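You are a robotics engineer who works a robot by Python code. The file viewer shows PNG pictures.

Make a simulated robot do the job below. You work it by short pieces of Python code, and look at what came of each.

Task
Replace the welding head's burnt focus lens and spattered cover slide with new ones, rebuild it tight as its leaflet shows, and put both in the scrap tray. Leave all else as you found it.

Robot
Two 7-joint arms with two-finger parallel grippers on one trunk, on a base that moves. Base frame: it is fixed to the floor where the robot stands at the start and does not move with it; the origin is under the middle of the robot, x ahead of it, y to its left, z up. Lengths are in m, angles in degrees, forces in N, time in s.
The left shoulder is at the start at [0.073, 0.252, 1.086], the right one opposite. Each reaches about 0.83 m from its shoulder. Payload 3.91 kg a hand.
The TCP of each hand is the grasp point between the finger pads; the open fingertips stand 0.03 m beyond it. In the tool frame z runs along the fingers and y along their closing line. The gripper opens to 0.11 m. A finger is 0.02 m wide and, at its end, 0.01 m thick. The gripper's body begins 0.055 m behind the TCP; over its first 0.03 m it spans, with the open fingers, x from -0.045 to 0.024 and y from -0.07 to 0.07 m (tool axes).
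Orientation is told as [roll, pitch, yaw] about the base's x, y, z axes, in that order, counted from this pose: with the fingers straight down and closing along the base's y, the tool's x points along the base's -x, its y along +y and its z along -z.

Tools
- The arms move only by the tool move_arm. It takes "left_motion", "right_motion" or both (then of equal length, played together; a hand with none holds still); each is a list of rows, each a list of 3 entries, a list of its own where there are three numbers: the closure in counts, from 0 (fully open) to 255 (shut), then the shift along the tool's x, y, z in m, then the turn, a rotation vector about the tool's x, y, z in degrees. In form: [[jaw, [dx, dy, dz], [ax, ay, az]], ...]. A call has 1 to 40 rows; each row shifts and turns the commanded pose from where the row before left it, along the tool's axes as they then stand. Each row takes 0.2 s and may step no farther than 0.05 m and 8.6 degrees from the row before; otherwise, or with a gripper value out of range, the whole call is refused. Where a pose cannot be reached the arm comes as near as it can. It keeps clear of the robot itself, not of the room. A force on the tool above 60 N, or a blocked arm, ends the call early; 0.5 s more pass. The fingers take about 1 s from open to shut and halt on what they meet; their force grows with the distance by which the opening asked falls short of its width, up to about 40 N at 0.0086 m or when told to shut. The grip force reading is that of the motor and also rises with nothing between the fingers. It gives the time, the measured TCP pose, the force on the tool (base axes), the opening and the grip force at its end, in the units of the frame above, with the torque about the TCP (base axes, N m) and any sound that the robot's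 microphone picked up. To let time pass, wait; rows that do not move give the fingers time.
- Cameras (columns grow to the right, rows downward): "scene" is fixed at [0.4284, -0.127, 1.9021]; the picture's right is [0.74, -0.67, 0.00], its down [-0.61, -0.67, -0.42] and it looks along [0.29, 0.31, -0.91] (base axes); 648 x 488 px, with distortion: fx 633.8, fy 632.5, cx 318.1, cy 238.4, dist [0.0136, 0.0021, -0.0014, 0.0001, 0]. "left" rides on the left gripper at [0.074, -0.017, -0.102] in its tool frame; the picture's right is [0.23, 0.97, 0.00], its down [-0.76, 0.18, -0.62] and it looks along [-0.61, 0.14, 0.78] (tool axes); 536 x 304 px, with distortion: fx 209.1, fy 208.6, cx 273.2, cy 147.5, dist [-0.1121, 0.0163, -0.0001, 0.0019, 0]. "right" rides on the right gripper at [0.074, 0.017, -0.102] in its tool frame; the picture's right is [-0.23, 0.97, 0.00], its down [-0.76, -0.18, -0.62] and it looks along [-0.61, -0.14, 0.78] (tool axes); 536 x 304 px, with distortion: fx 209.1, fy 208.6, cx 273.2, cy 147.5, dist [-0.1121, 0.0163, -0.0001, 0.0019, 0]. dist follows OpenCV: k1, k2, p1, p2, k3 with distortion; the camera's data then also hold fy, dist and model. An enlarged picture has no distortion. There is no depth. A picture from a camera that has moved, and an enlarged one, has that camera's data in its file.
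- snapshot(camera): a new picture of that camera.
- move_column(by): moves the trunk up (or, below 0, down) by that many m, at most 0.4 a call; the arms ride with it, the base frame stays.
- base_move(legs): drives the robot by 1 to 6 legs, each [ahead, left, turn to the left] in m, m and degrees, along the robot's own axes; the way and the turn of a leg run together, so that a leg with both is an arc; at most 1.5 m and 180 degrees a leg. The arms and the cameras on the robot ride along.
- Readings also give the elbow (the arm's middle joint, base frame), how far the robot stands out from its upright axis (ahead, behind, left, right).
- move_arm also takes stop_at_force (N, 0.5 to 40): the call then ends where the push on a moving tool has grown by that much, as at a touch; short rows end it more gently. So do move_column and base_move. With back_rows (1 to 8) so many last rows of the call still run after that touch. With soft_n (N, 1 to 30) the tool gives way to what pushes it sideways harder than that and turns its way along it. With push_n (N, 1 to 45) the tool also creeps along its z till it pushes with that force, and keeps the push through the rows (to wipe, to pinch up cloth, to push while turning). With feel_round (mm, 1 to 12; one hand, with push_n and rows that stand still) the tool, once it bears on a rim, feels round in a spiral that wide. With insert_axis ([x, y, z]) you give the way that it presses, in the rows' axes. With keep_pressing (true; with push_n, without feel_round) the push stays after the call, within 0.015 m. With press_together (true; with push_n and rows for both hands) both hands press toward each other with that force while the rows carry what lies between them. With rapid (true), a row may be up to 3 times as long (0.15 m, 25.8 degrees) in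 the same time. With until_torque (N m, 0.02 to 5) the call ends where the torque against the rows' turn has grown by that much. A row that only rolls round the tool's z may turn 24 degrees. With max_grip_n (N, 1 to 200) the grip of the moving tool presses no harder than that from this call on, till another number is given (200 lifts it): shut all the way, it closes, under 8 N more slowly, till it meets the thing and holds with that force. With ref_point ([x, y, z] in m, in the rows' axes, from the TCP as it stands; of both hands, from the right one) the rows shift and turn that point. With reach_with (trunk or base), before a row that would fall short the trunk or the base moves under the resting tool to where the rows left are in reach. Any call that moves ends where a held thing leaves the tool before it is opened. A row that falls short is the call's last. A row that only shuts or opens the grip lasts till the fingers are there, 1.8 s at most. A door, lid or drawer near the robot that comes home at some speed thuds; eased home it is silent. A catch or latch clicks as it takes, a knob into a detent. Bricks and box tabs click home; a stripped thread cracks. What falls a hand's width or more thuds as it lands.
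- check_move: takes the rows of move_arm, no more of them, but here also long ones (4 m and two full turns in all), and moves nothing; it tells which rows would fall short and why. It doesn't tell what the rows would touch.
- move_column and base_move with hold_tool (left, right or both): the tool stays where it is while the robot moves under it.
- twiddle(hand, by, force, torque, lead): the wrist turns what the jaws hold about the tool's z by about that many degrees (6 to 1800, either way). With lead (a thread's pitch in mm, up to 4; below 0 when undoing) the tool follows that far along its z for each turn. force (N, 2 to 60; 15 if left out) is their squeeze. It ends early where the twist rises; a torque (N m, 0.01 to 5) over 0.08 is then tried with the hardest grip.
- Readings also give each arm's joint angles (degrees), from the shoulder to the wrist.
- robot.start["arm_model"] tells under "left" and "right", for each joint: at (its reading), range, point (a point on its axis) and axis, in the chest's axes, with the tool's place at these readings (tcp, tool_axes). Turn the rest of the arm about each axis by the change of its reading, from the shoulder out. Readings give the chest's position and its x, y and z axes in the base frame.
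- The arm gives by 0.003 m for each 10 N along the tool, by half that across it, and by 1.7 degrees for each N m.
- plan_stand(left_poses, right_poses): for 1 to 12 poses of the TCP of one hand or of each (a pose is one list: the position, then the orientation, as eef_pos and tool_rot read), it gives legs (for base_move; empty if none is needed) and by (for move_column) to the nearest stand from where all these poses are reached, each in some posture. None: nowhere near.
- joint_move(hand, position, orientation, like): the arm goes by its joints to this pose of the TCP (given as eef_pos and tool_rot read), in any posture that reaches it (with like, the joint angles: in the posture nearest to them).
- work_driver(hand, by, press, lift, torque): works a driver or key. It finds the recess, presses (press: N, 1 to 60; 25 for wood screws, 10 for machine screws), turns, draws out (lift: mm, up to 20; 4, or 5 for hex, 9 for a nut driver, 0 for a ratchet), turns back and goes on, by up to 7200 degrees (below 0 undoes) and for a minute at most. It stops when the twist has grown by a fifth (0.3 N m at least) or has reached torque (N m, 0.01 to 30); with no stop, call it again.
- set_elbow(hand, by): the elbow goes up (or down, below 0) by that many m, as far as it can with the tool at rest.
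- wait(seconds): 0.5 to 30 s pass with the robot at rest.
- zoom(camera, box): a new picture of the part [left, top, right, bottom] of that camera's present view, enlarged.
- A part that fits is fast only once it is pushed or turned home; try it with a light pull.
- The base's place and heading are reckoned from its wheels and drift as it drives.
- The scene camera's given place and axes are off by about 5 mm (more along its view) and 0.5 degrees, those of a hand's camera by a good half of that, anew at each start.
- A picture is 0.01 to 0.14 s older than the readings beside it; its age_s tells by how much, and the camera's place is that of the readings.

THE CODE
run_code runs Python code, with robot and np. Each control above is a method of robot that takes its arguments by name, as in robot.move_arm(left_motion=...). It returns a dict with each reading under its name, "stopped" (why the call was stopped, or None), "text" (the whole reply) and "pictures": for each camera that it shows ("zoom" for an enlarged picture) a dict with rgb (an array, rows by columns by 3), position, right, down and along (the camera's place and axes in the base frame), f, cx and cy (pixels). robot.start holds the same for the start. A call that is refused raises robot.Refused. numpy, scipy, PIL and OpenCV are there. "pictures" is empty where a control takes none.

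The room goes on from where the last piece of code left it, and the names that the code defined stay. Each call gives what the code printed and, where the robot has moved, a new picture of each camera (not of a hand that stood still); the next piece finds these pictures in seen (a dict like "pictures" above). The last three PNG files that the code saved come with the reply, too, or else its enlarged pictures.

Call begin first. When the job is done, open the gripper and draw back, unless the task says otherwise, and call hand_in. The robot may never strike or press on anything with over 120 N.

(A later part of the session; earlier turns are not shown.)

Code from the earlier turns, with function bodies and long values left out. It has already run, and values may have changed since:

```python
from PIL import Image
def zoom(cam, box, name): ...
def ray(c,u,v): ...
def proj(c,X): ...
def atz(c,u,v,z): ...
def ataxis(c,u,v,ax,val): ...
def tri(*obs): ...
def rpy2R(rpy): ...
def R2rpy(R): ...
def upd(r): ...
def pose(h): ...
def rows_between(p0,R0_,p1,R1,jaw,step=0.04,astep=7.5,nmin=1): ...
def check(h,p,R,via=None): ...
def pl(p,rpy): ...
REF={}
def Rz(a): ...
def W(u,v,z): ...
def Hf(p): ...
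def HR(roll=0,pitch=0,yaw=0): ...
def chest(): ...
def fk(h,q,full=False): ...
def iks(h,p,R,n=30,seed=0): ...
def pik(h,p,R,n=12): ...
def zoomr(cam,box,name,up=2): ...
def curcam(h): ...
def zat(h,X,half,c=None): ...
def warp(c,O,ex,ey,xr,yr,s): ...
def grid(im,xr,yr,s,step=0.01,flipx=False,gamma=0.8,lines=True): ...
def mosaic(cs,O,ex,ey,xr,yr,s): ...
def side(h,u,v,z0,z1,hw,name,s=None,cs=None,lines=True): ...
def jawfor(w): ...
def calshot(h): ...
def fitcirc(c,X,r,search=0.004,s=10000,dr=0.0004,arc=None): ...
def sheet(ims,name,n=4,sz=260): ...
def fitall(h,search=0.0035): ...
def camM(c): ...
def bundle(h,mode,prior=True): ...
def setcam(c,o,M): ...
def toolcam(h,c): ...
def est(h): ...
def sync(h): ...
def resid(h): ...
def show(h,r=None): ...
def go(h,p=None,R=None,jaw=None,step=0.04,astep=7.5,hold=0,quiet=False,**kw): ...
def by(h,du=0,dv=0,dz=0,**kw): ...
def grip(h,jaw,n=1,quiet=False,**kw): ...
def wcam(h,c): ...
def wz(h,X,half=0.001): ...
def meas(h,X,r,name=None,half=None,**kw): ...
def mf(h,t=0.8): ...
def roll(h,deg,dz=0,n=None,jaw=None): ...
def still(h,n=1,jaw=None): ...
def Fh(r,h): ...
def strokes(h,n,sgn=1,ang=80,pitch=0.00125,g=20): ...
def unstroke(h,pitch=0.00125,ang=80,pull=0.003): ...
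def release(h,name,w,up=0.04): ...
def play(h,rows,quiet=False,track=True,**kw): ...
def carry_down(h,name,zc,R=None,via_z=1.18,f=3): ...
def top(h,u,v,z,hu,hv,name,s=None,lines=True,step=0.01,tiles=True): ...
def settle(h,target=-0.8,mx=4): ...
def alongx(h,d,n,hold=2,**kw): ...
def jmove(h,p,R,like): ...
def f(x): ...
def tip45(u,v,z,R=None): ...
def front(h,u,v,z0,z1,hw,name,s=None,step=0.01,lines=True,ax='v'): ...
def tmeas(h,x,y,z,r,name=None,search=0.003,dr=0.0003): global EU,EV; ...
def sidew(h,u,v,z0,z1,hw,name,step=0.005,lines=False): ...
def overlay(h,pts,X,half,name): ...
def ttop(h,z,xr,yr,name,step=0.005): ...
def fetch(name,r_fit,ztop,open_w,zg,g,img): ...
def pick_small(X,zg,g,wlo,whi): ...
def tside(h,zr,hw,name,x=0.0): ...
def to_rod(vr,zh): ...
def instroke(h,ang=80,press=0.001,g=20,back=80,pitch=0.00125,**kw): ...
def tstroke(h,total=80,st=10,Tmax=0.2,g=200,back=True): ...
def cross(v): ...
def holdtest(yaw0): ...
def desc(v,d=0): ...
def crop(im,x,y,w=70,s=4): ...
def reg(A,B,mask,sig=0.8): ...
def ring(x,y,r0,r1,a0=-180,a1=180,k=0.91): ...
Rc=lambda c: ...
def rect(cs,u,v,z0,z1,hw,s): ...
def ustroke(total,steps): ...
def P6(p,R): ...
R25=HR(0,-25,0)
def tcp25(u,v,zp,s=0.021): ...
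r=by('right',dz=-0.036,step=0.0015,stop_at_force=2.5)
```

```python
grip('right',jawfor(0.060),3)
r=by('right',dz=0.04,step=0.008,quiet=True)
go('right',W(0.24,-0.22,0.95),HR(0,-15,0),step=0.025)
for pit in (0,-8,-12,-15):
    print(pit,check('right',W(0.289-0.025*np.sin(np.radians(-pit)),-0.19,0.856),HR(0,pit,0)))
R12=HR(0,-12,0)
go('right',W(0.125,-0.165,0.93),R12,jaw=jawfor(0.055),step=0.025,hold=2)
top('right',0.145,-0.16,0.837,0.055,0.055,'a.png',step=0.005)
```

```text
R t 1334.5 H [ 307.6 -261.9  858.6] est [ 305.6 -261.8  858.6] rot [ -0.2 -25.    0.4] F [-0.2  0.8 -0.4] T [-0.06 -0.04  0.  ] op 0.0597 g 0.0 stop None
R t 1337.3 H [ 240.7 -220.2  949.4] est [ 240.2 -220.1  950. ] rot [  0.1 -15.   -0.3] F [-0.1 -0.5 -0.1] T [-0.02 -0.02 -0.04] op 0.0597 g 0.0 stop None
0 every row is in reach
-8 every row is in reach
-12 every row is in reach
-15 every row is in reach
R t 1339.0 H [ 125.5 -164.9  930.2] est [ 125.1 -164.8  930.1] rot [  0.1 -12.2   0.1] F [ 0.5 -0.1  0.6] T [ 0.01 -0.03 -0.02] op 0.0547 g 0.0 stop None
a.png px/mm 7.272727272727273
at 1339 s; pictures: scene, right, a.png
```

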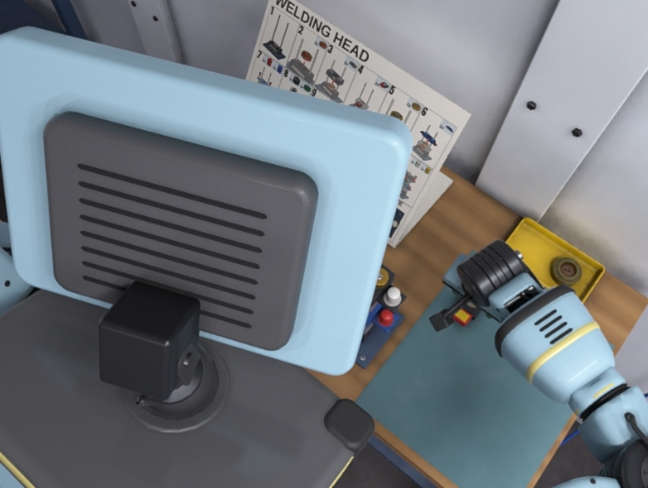

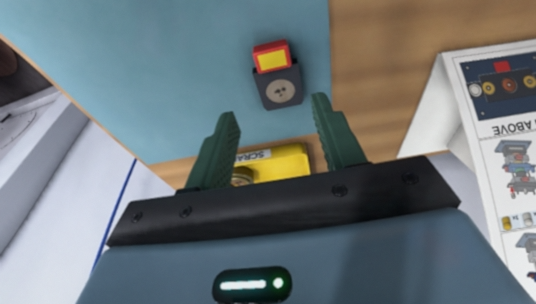

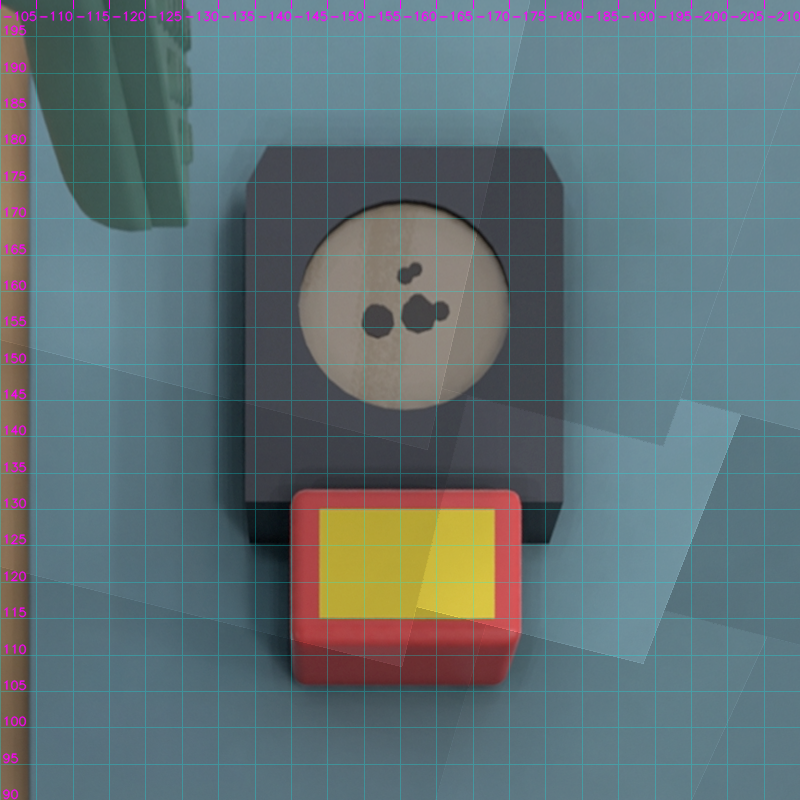

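```python
R8=HR(0,-8,0)
go('right',W(0.116,-0.156,0.885),R8,step=0.015,hold=2,quiet=True)
r=go('right',W(0.116,-0.156,0.8562),R8,step=0.003,stop_at_force=3)
r=grip('right',255,2,max_grip_n=20)
assert 0.029<r['right_opening']<0.034
by('right',dz=0.03,step=0.006,quiet=True)
go('right',W(0.16,-0.18,0.92),R8,step=0.02,quiet=True)
go('right',W(0.284,-0.192,0.92),R8,step=0.025,quiet=True)
go('right',W(0.284,-0.192,0.89),R8,step=0.01,hold=2)
top('right',0.313,-0.215,0.840,0.07,0.09,'a.png',tiles=False)
```

```text
R t 1342.7 H [ 118.  -155.7  856. ] est [ 116.4 -155.9  856.1] rot [ 0.1 -8.   0.2] F [ 0.4 -0.8 -0.7] T [ 0.    0.   -0.01] op 0.0547 g 0.0 stop None
R t 1344.3 H [ 118.  -155.8  856.1] est [ 116.4 -155.9  856.1] rot [ 0.1 -8.   0.2] F [-0.1  0.5  0.1] T [-0.   -0.03 -0.02] op 0.0312 g 19.3 stop None
R t 1349.5 H [ 283.1 -190.3  890. ] est [ 284.  -191.8  889.9] rot [ 0.2 -8.  -0.2] F [-0.7 -0.2 -0.7] T [ 0.02  0.01 -0.01] op 0.0312 g 19.3 stop None
a.png px/mm 5.555555555555555
at 1350 s; pictures: scene, right, a.png
```

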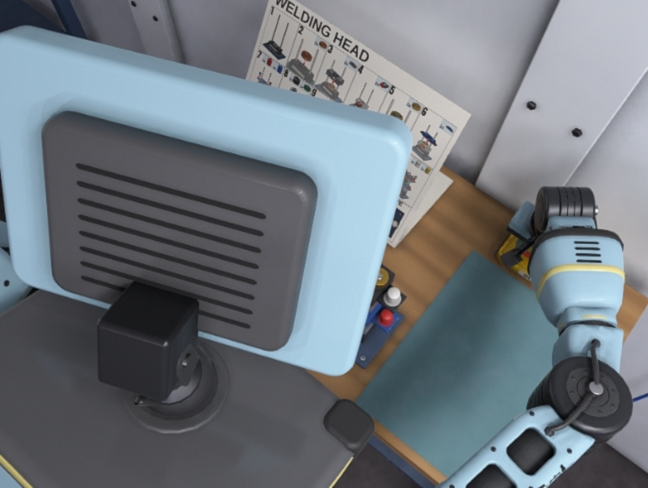

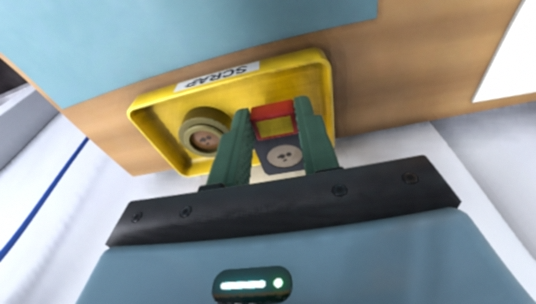

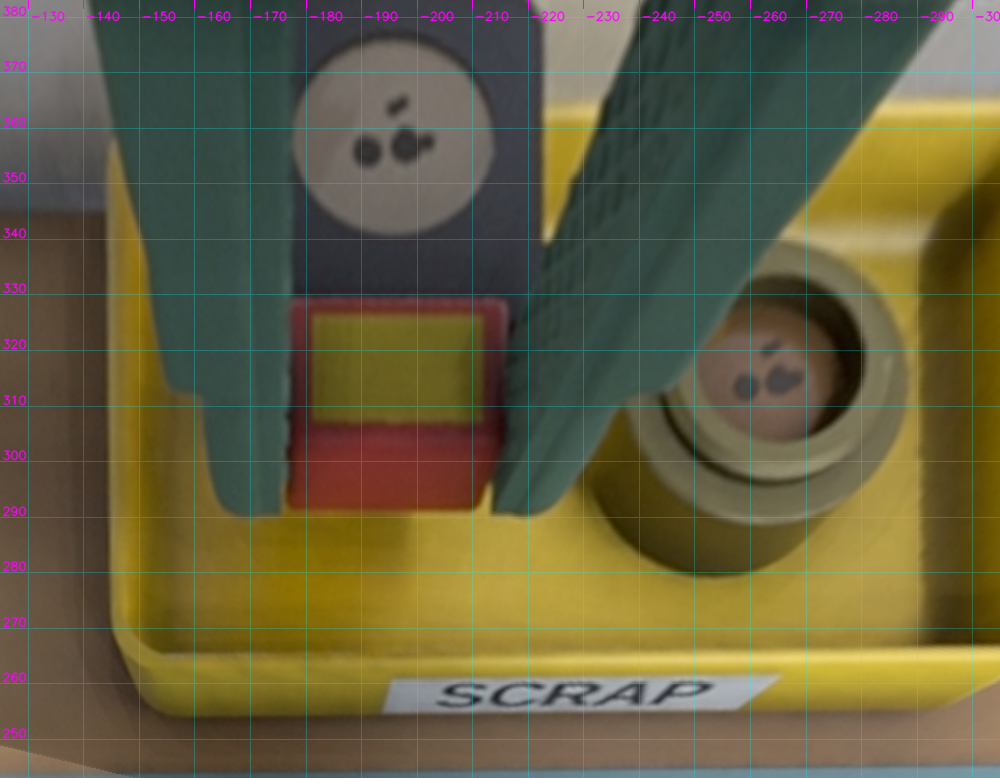

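```python
r=go('right',W(0.2835,-0.192,0.872),R8,step=0.002,stop_at_force=2.5)
if not r['stopped']: r=by('right',dz=-0.02,step=0.0015,stop_at_force=2.5)
print(mf('right'))
zt=Hf(est('right')[0])[2]
if zt<0.861:
    grip('right',jawfor(0.040),3)
    by('right',dz=0.04,step=0.008,quiet=True)
    go('right',W(0.27,-0.23,0.98),HR(0,-15,0),step=0.025,hold=2)
    top('right',0.313,-0.23,0.835,0.07,0.11,'a.png',tiles=False)
```

```text
R t 1351.6 H [ 283.9 -192.3  871.9] est [ 283.6 -192.   872. ] rot [ 0.2 -8.  -0.2] F [-0.4 -0.2 -0.8] T [-0.02  0.03 -0.01] op 0.0312 g 19.4 stop None
R t 1354.4 H [ 284.4 -190.7  858.1] est [ 283.6 -192.   858.1] rot [ 0.1 -8.  -0.2] F [-1.2 -0.1  0.1] T [-0.02 -0.01  0.04] op 0.0312 g 18.7 stop stopped in row 11 (right hand): the force on the tool changed by as much as was asked; the commanded pose now lies on the row's line, as far along as the tool got
[-0.0962  0.0339 -0.15  ]
R t 1355.9 H [ 284.5 -190.8  858.1] est [ 283.6 -192.   858.1] rot [ 0.2 -8.  -0.2] F [-0.1 -0.3  0.8] T [ 0.04 -0.02 -0.02] op 0.0402 g 0.0 stop None
R t 1358.6 H [ 269.9 -228.7  980.2] est [ 269.8 -229.7  980.1] rot [ -0.  -14.9  -0.4] F [-0.2  0.2 -0.5] T [-0.01  0.01 -0.02] op 0.0402 g 0.0 stop None
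a.png px/mm 4.545454545454545
at 1359 s; pictures: scene, right, a.png
```

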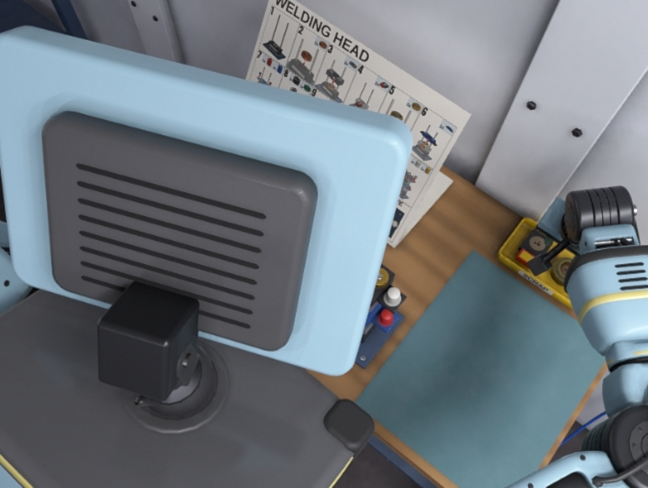

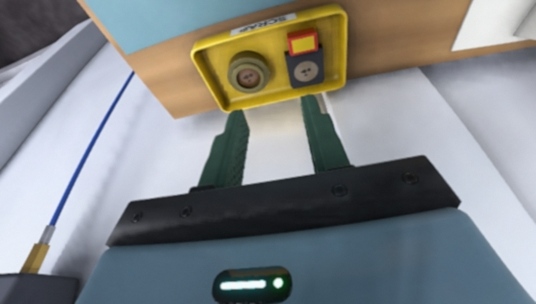

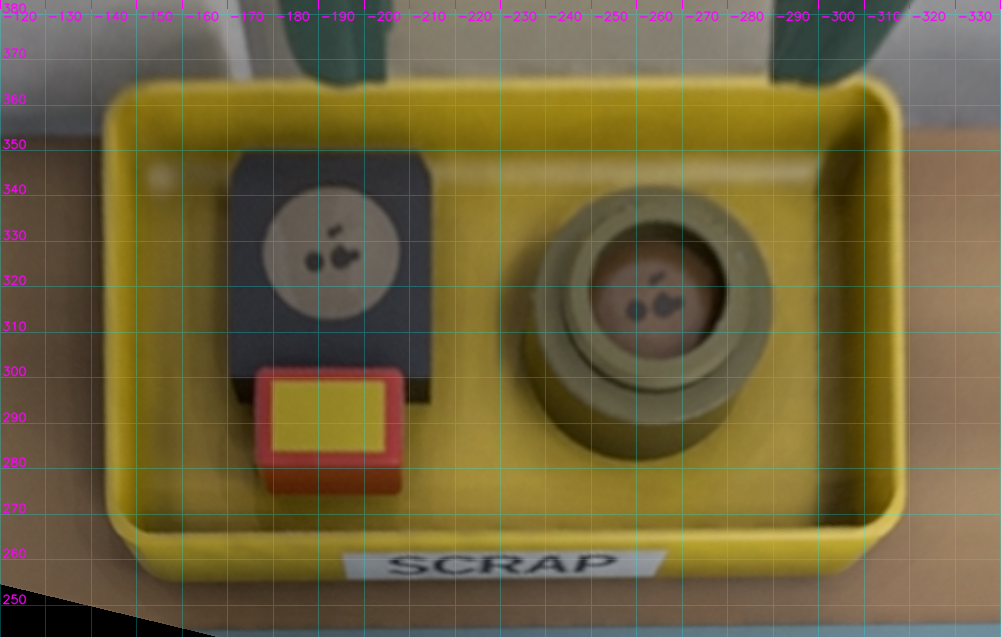

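```python
go('right',W(0.14,-0.29,1.08),HR(0,-25,0),jaw=0,step=0.03,hold=2)
r=upd(robot.base_move(legs=[[-0.15,0,0]]))
sync('left'); sync('right'); show('left',r); show('right',r)
go('left',W(-0.11,0.19,1.085),HR(0,-45,-58),step=0.025,astep=6,hold=2)
sidew('left',0.0,0.0,0.93,1.12,0.10,'c.png',step=0.01)
r=upd(robot.base_move(legs=[[-0.15,0,0]]))
sync('left'); sync('right'); show('left',r); show('right',r)
zn=zoom('scene',[300,220,408,301],'a.png')
Image.fromarray(np.hstack([REF['top']['rgb'],zn['rgb']])).save('a.png')
zt=zoom('scene',[490,210,620,310],'b.png')
Image.fromarray(np.hstack([REF['tray']['rgb'],zt['rgb']])).save('b.png')
```

```text
R t 1360.3 H [ 140.1 -288.9 1080.7] est [ 139.7 -289.5 1080. ] rot [ -0.1 -25.   -0.1] F [-0.3  0.3 -0.9] T [ 0.    0.01 -0.01] op 0.1101 g 0.0 stop None
L t 1362.3 H [-136.9  268.  1099.3] est [-136.9  268.  1099.3] rot [  0.  -44.8 -45.1] F [ 0.3 -0.5  0.7] T [-0.01  0.02  0.01] op 0.1102 g 0.1 stop None
R t 1362.3 H [ -10.2 -288.4 1080.5] est [ -10.2 -288.4 1080.5] rot [ -0.1 -24.8   0.1] F [-0.1  0.2  0.5] T [0.   0.02 0.01] op 0.1101 g 0.1 stop None
L t 1363.6 H [-111.2  191.6 1085.2] est [-110.6  190.8 1085.1] rot [ -0.1 -45.  -57.6] F [ 0.1 -0.2  0.3] T [-0.01  0.02 -0.03] op 0.1102 g 0.0 stop None
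c.png cam(H) [-0.1912  0.2854  1.1058] ex(H) [-0.8308 -0.5566  0.    ] px/mm 4.210526315789473
L t 1365.6 H [-262.2  191.4 1083.6] est [-262.2  191.4 1083.6] rot [ -0.2 -45.1 -57.5] F [-1.   0.1  0.1] T [-0.02 -0.01  0.  ] op 0.1102 g 0.1 stop None
R t 1365.6 H [-161.5 -289.3 1079.6] est [-161.5 -289.3 1079.6] rot [ -0.2 -24.9   0. ] F [-0.2  0.4  0.8] T [ 0.    0.   -0.04] op 0.1101 g 0.1 stop None
at 1366 s; pictures: scene, right, left, c.png, a.png, b.png
```

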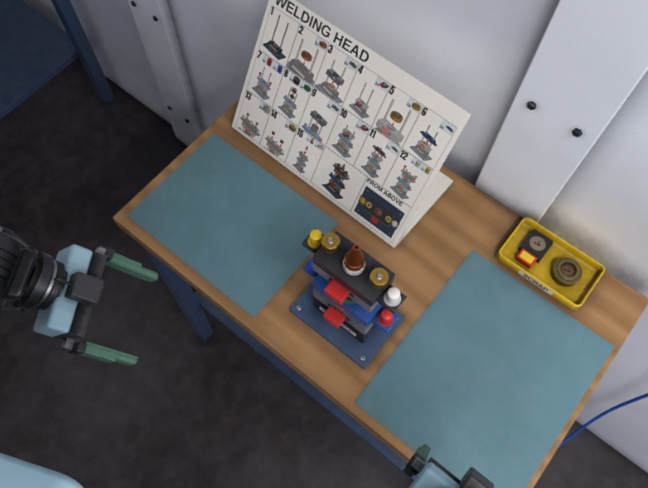

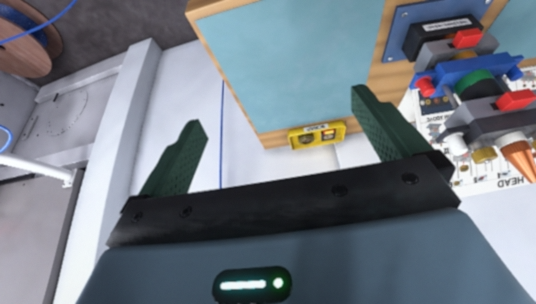

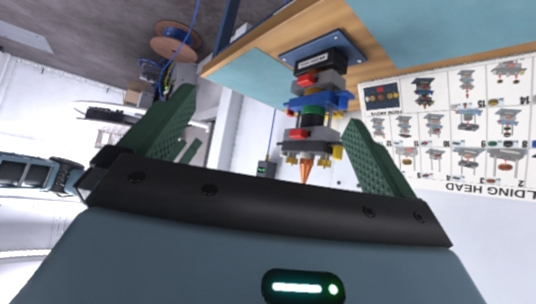

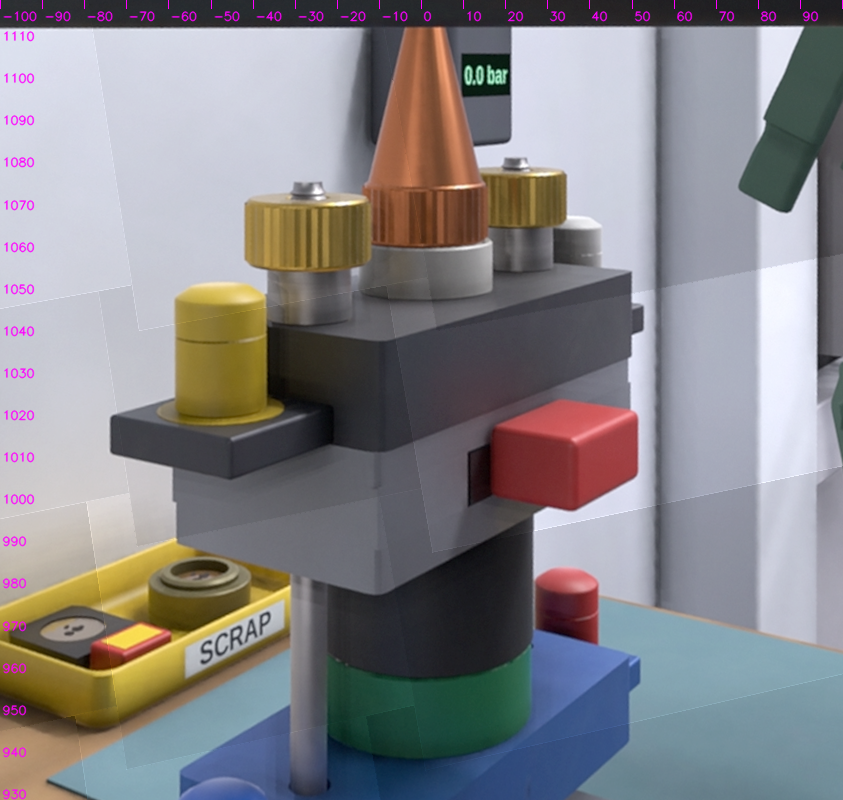

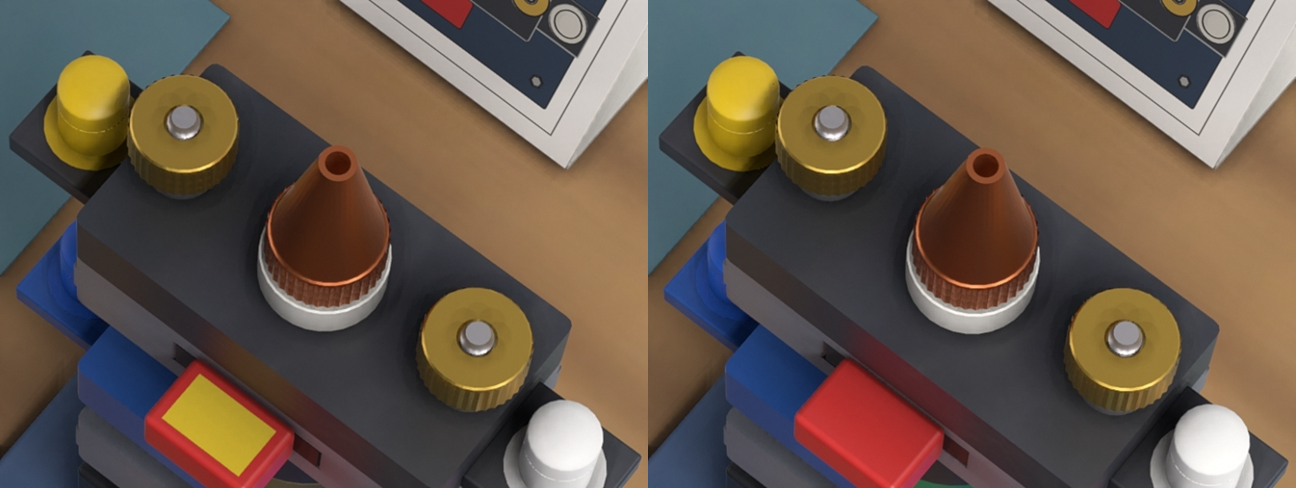

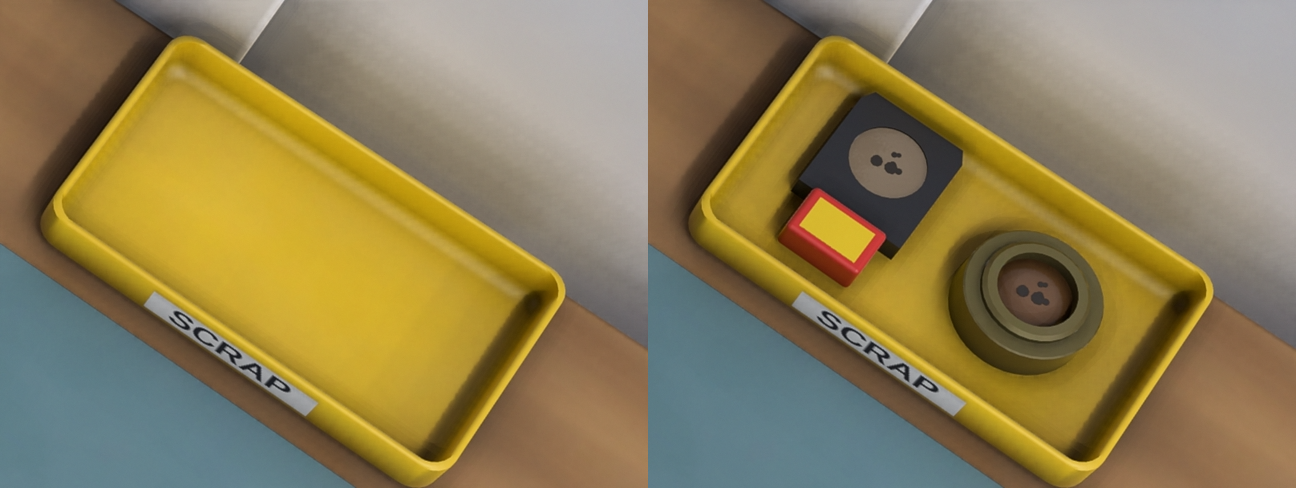

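```python
s0=robot.start['pictures']['scene']['rgb']; s1=robot.snapshot(camera='scene')['pictures']['scene']['rgb']
Image.fromarray(np.hstack([s0,s1])).save('a.png')
k=REF['bot']['f']/633.8; x0=318.1-REF['bot']['cx']/k; y0=238.4-REF['bot']['cy']/k; print(x0,y0,648/k)
zb=zoom('scene',[round(x0),round(y0),round(x0)+round(648/k),round(y0)+round(488/k)],'b.png')
hh=min(zb['rgb'].shape[0],REF['bot']['rgb'].shape[0])
Image.fromarray(np.hstack([REF['bot']['rgb'][:hh],zb['rgb'][:hh]])).save('b.png')
A=REF['top']['rgb']; B=zn['rgb']
for nm,(x,y) in [('L',(184,124)),('R',(477,339))]: print(nm,reg(A,B,ring(x,y,46,56,30,150)),reg(A,B,ring(x,y,48,58,-140,-40)))
```

```text
289.9734932367291 280.080557422069 119.98667796313067
Traceback (most recent call last):
  File "code164", line 8, in <module>
    for nm,(x,y) in [('L',(184,124)),('R',(477,339))]: print(nm,reg(A,B,ring(x,y,46,56,30,150)),reg(A,B,ring(x,y,48,58,-140,-40)))
                                                                        ~~~~^^^^^^^^^^^^^^^^^^
  File "code144", line 14, in ring
    rr=np.hypot(X-x,(Y-y)/k); an=np.degrees(np.arctan2(Y-y,X-x)); return (rr>=r0)&(rr<=r1)&(an>=a0)&(an<=a1)
ValueError: operands could not be broadcast together with shapes (3,) (488,648)
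at 1366 s; pictures: a.png, b.png
```

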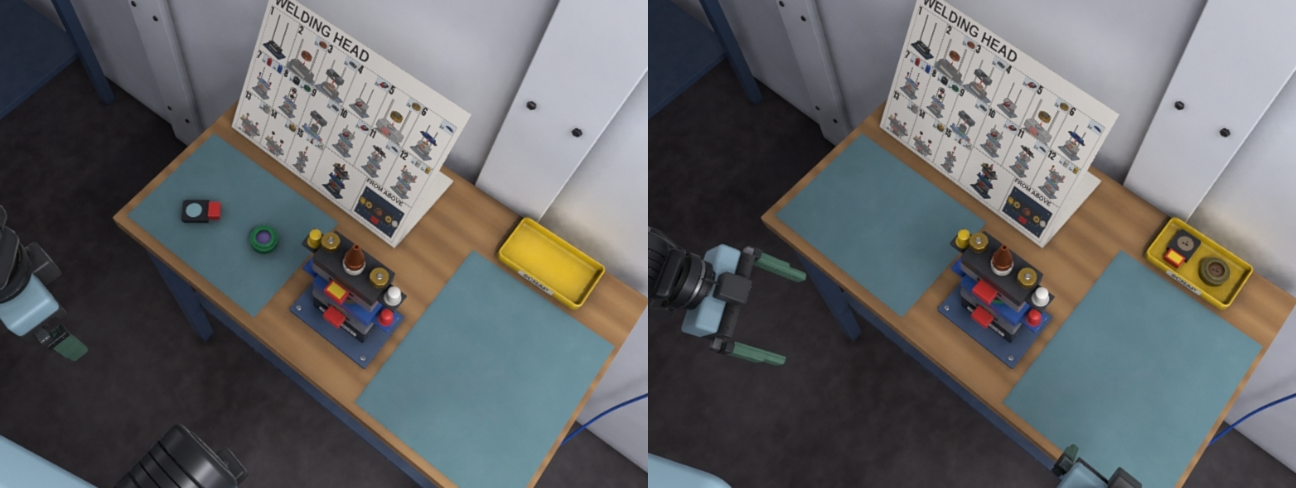

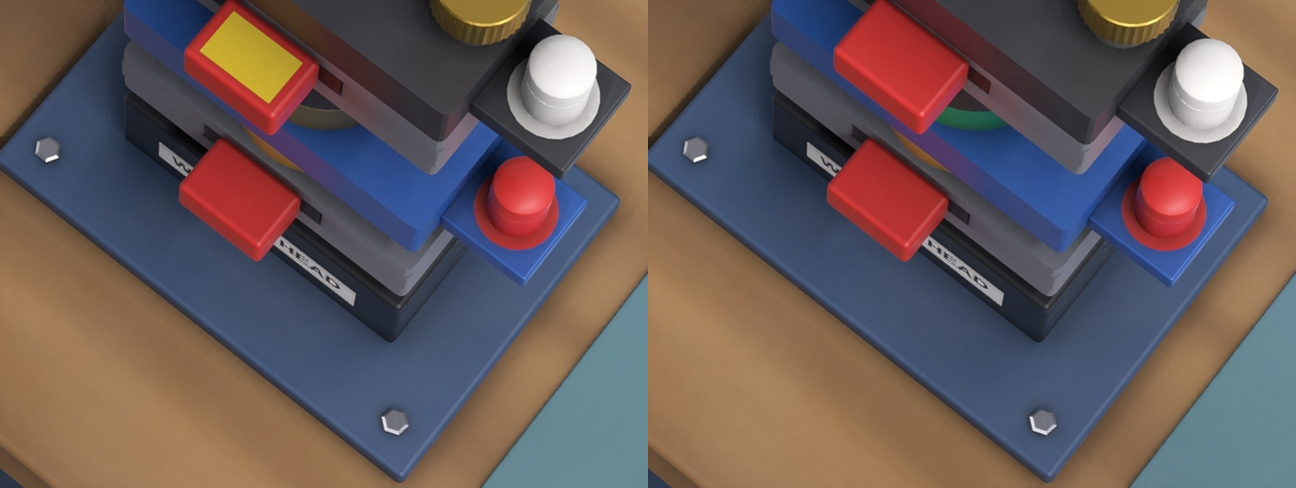

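```python
Y,X=np.mgrid[:488,:648]
for nm,(x,y) in [('L',(184,124)),('R',(477,339))]: print(nm,reg(A,B,ring(x,y,46,56,30,150,0.91)),reg(A,B,ring(x,y,48,58,-140,-40,0.91)))
```

```text
L [-0.545   0.9902] [0.323  1.0659]
R [-0.9525  0.6822] [-0.2696  0.4715]
at 1366 s; pictures: none, as the robot has not moved
```

Request:
hand_in()

```text
Handed in.
```

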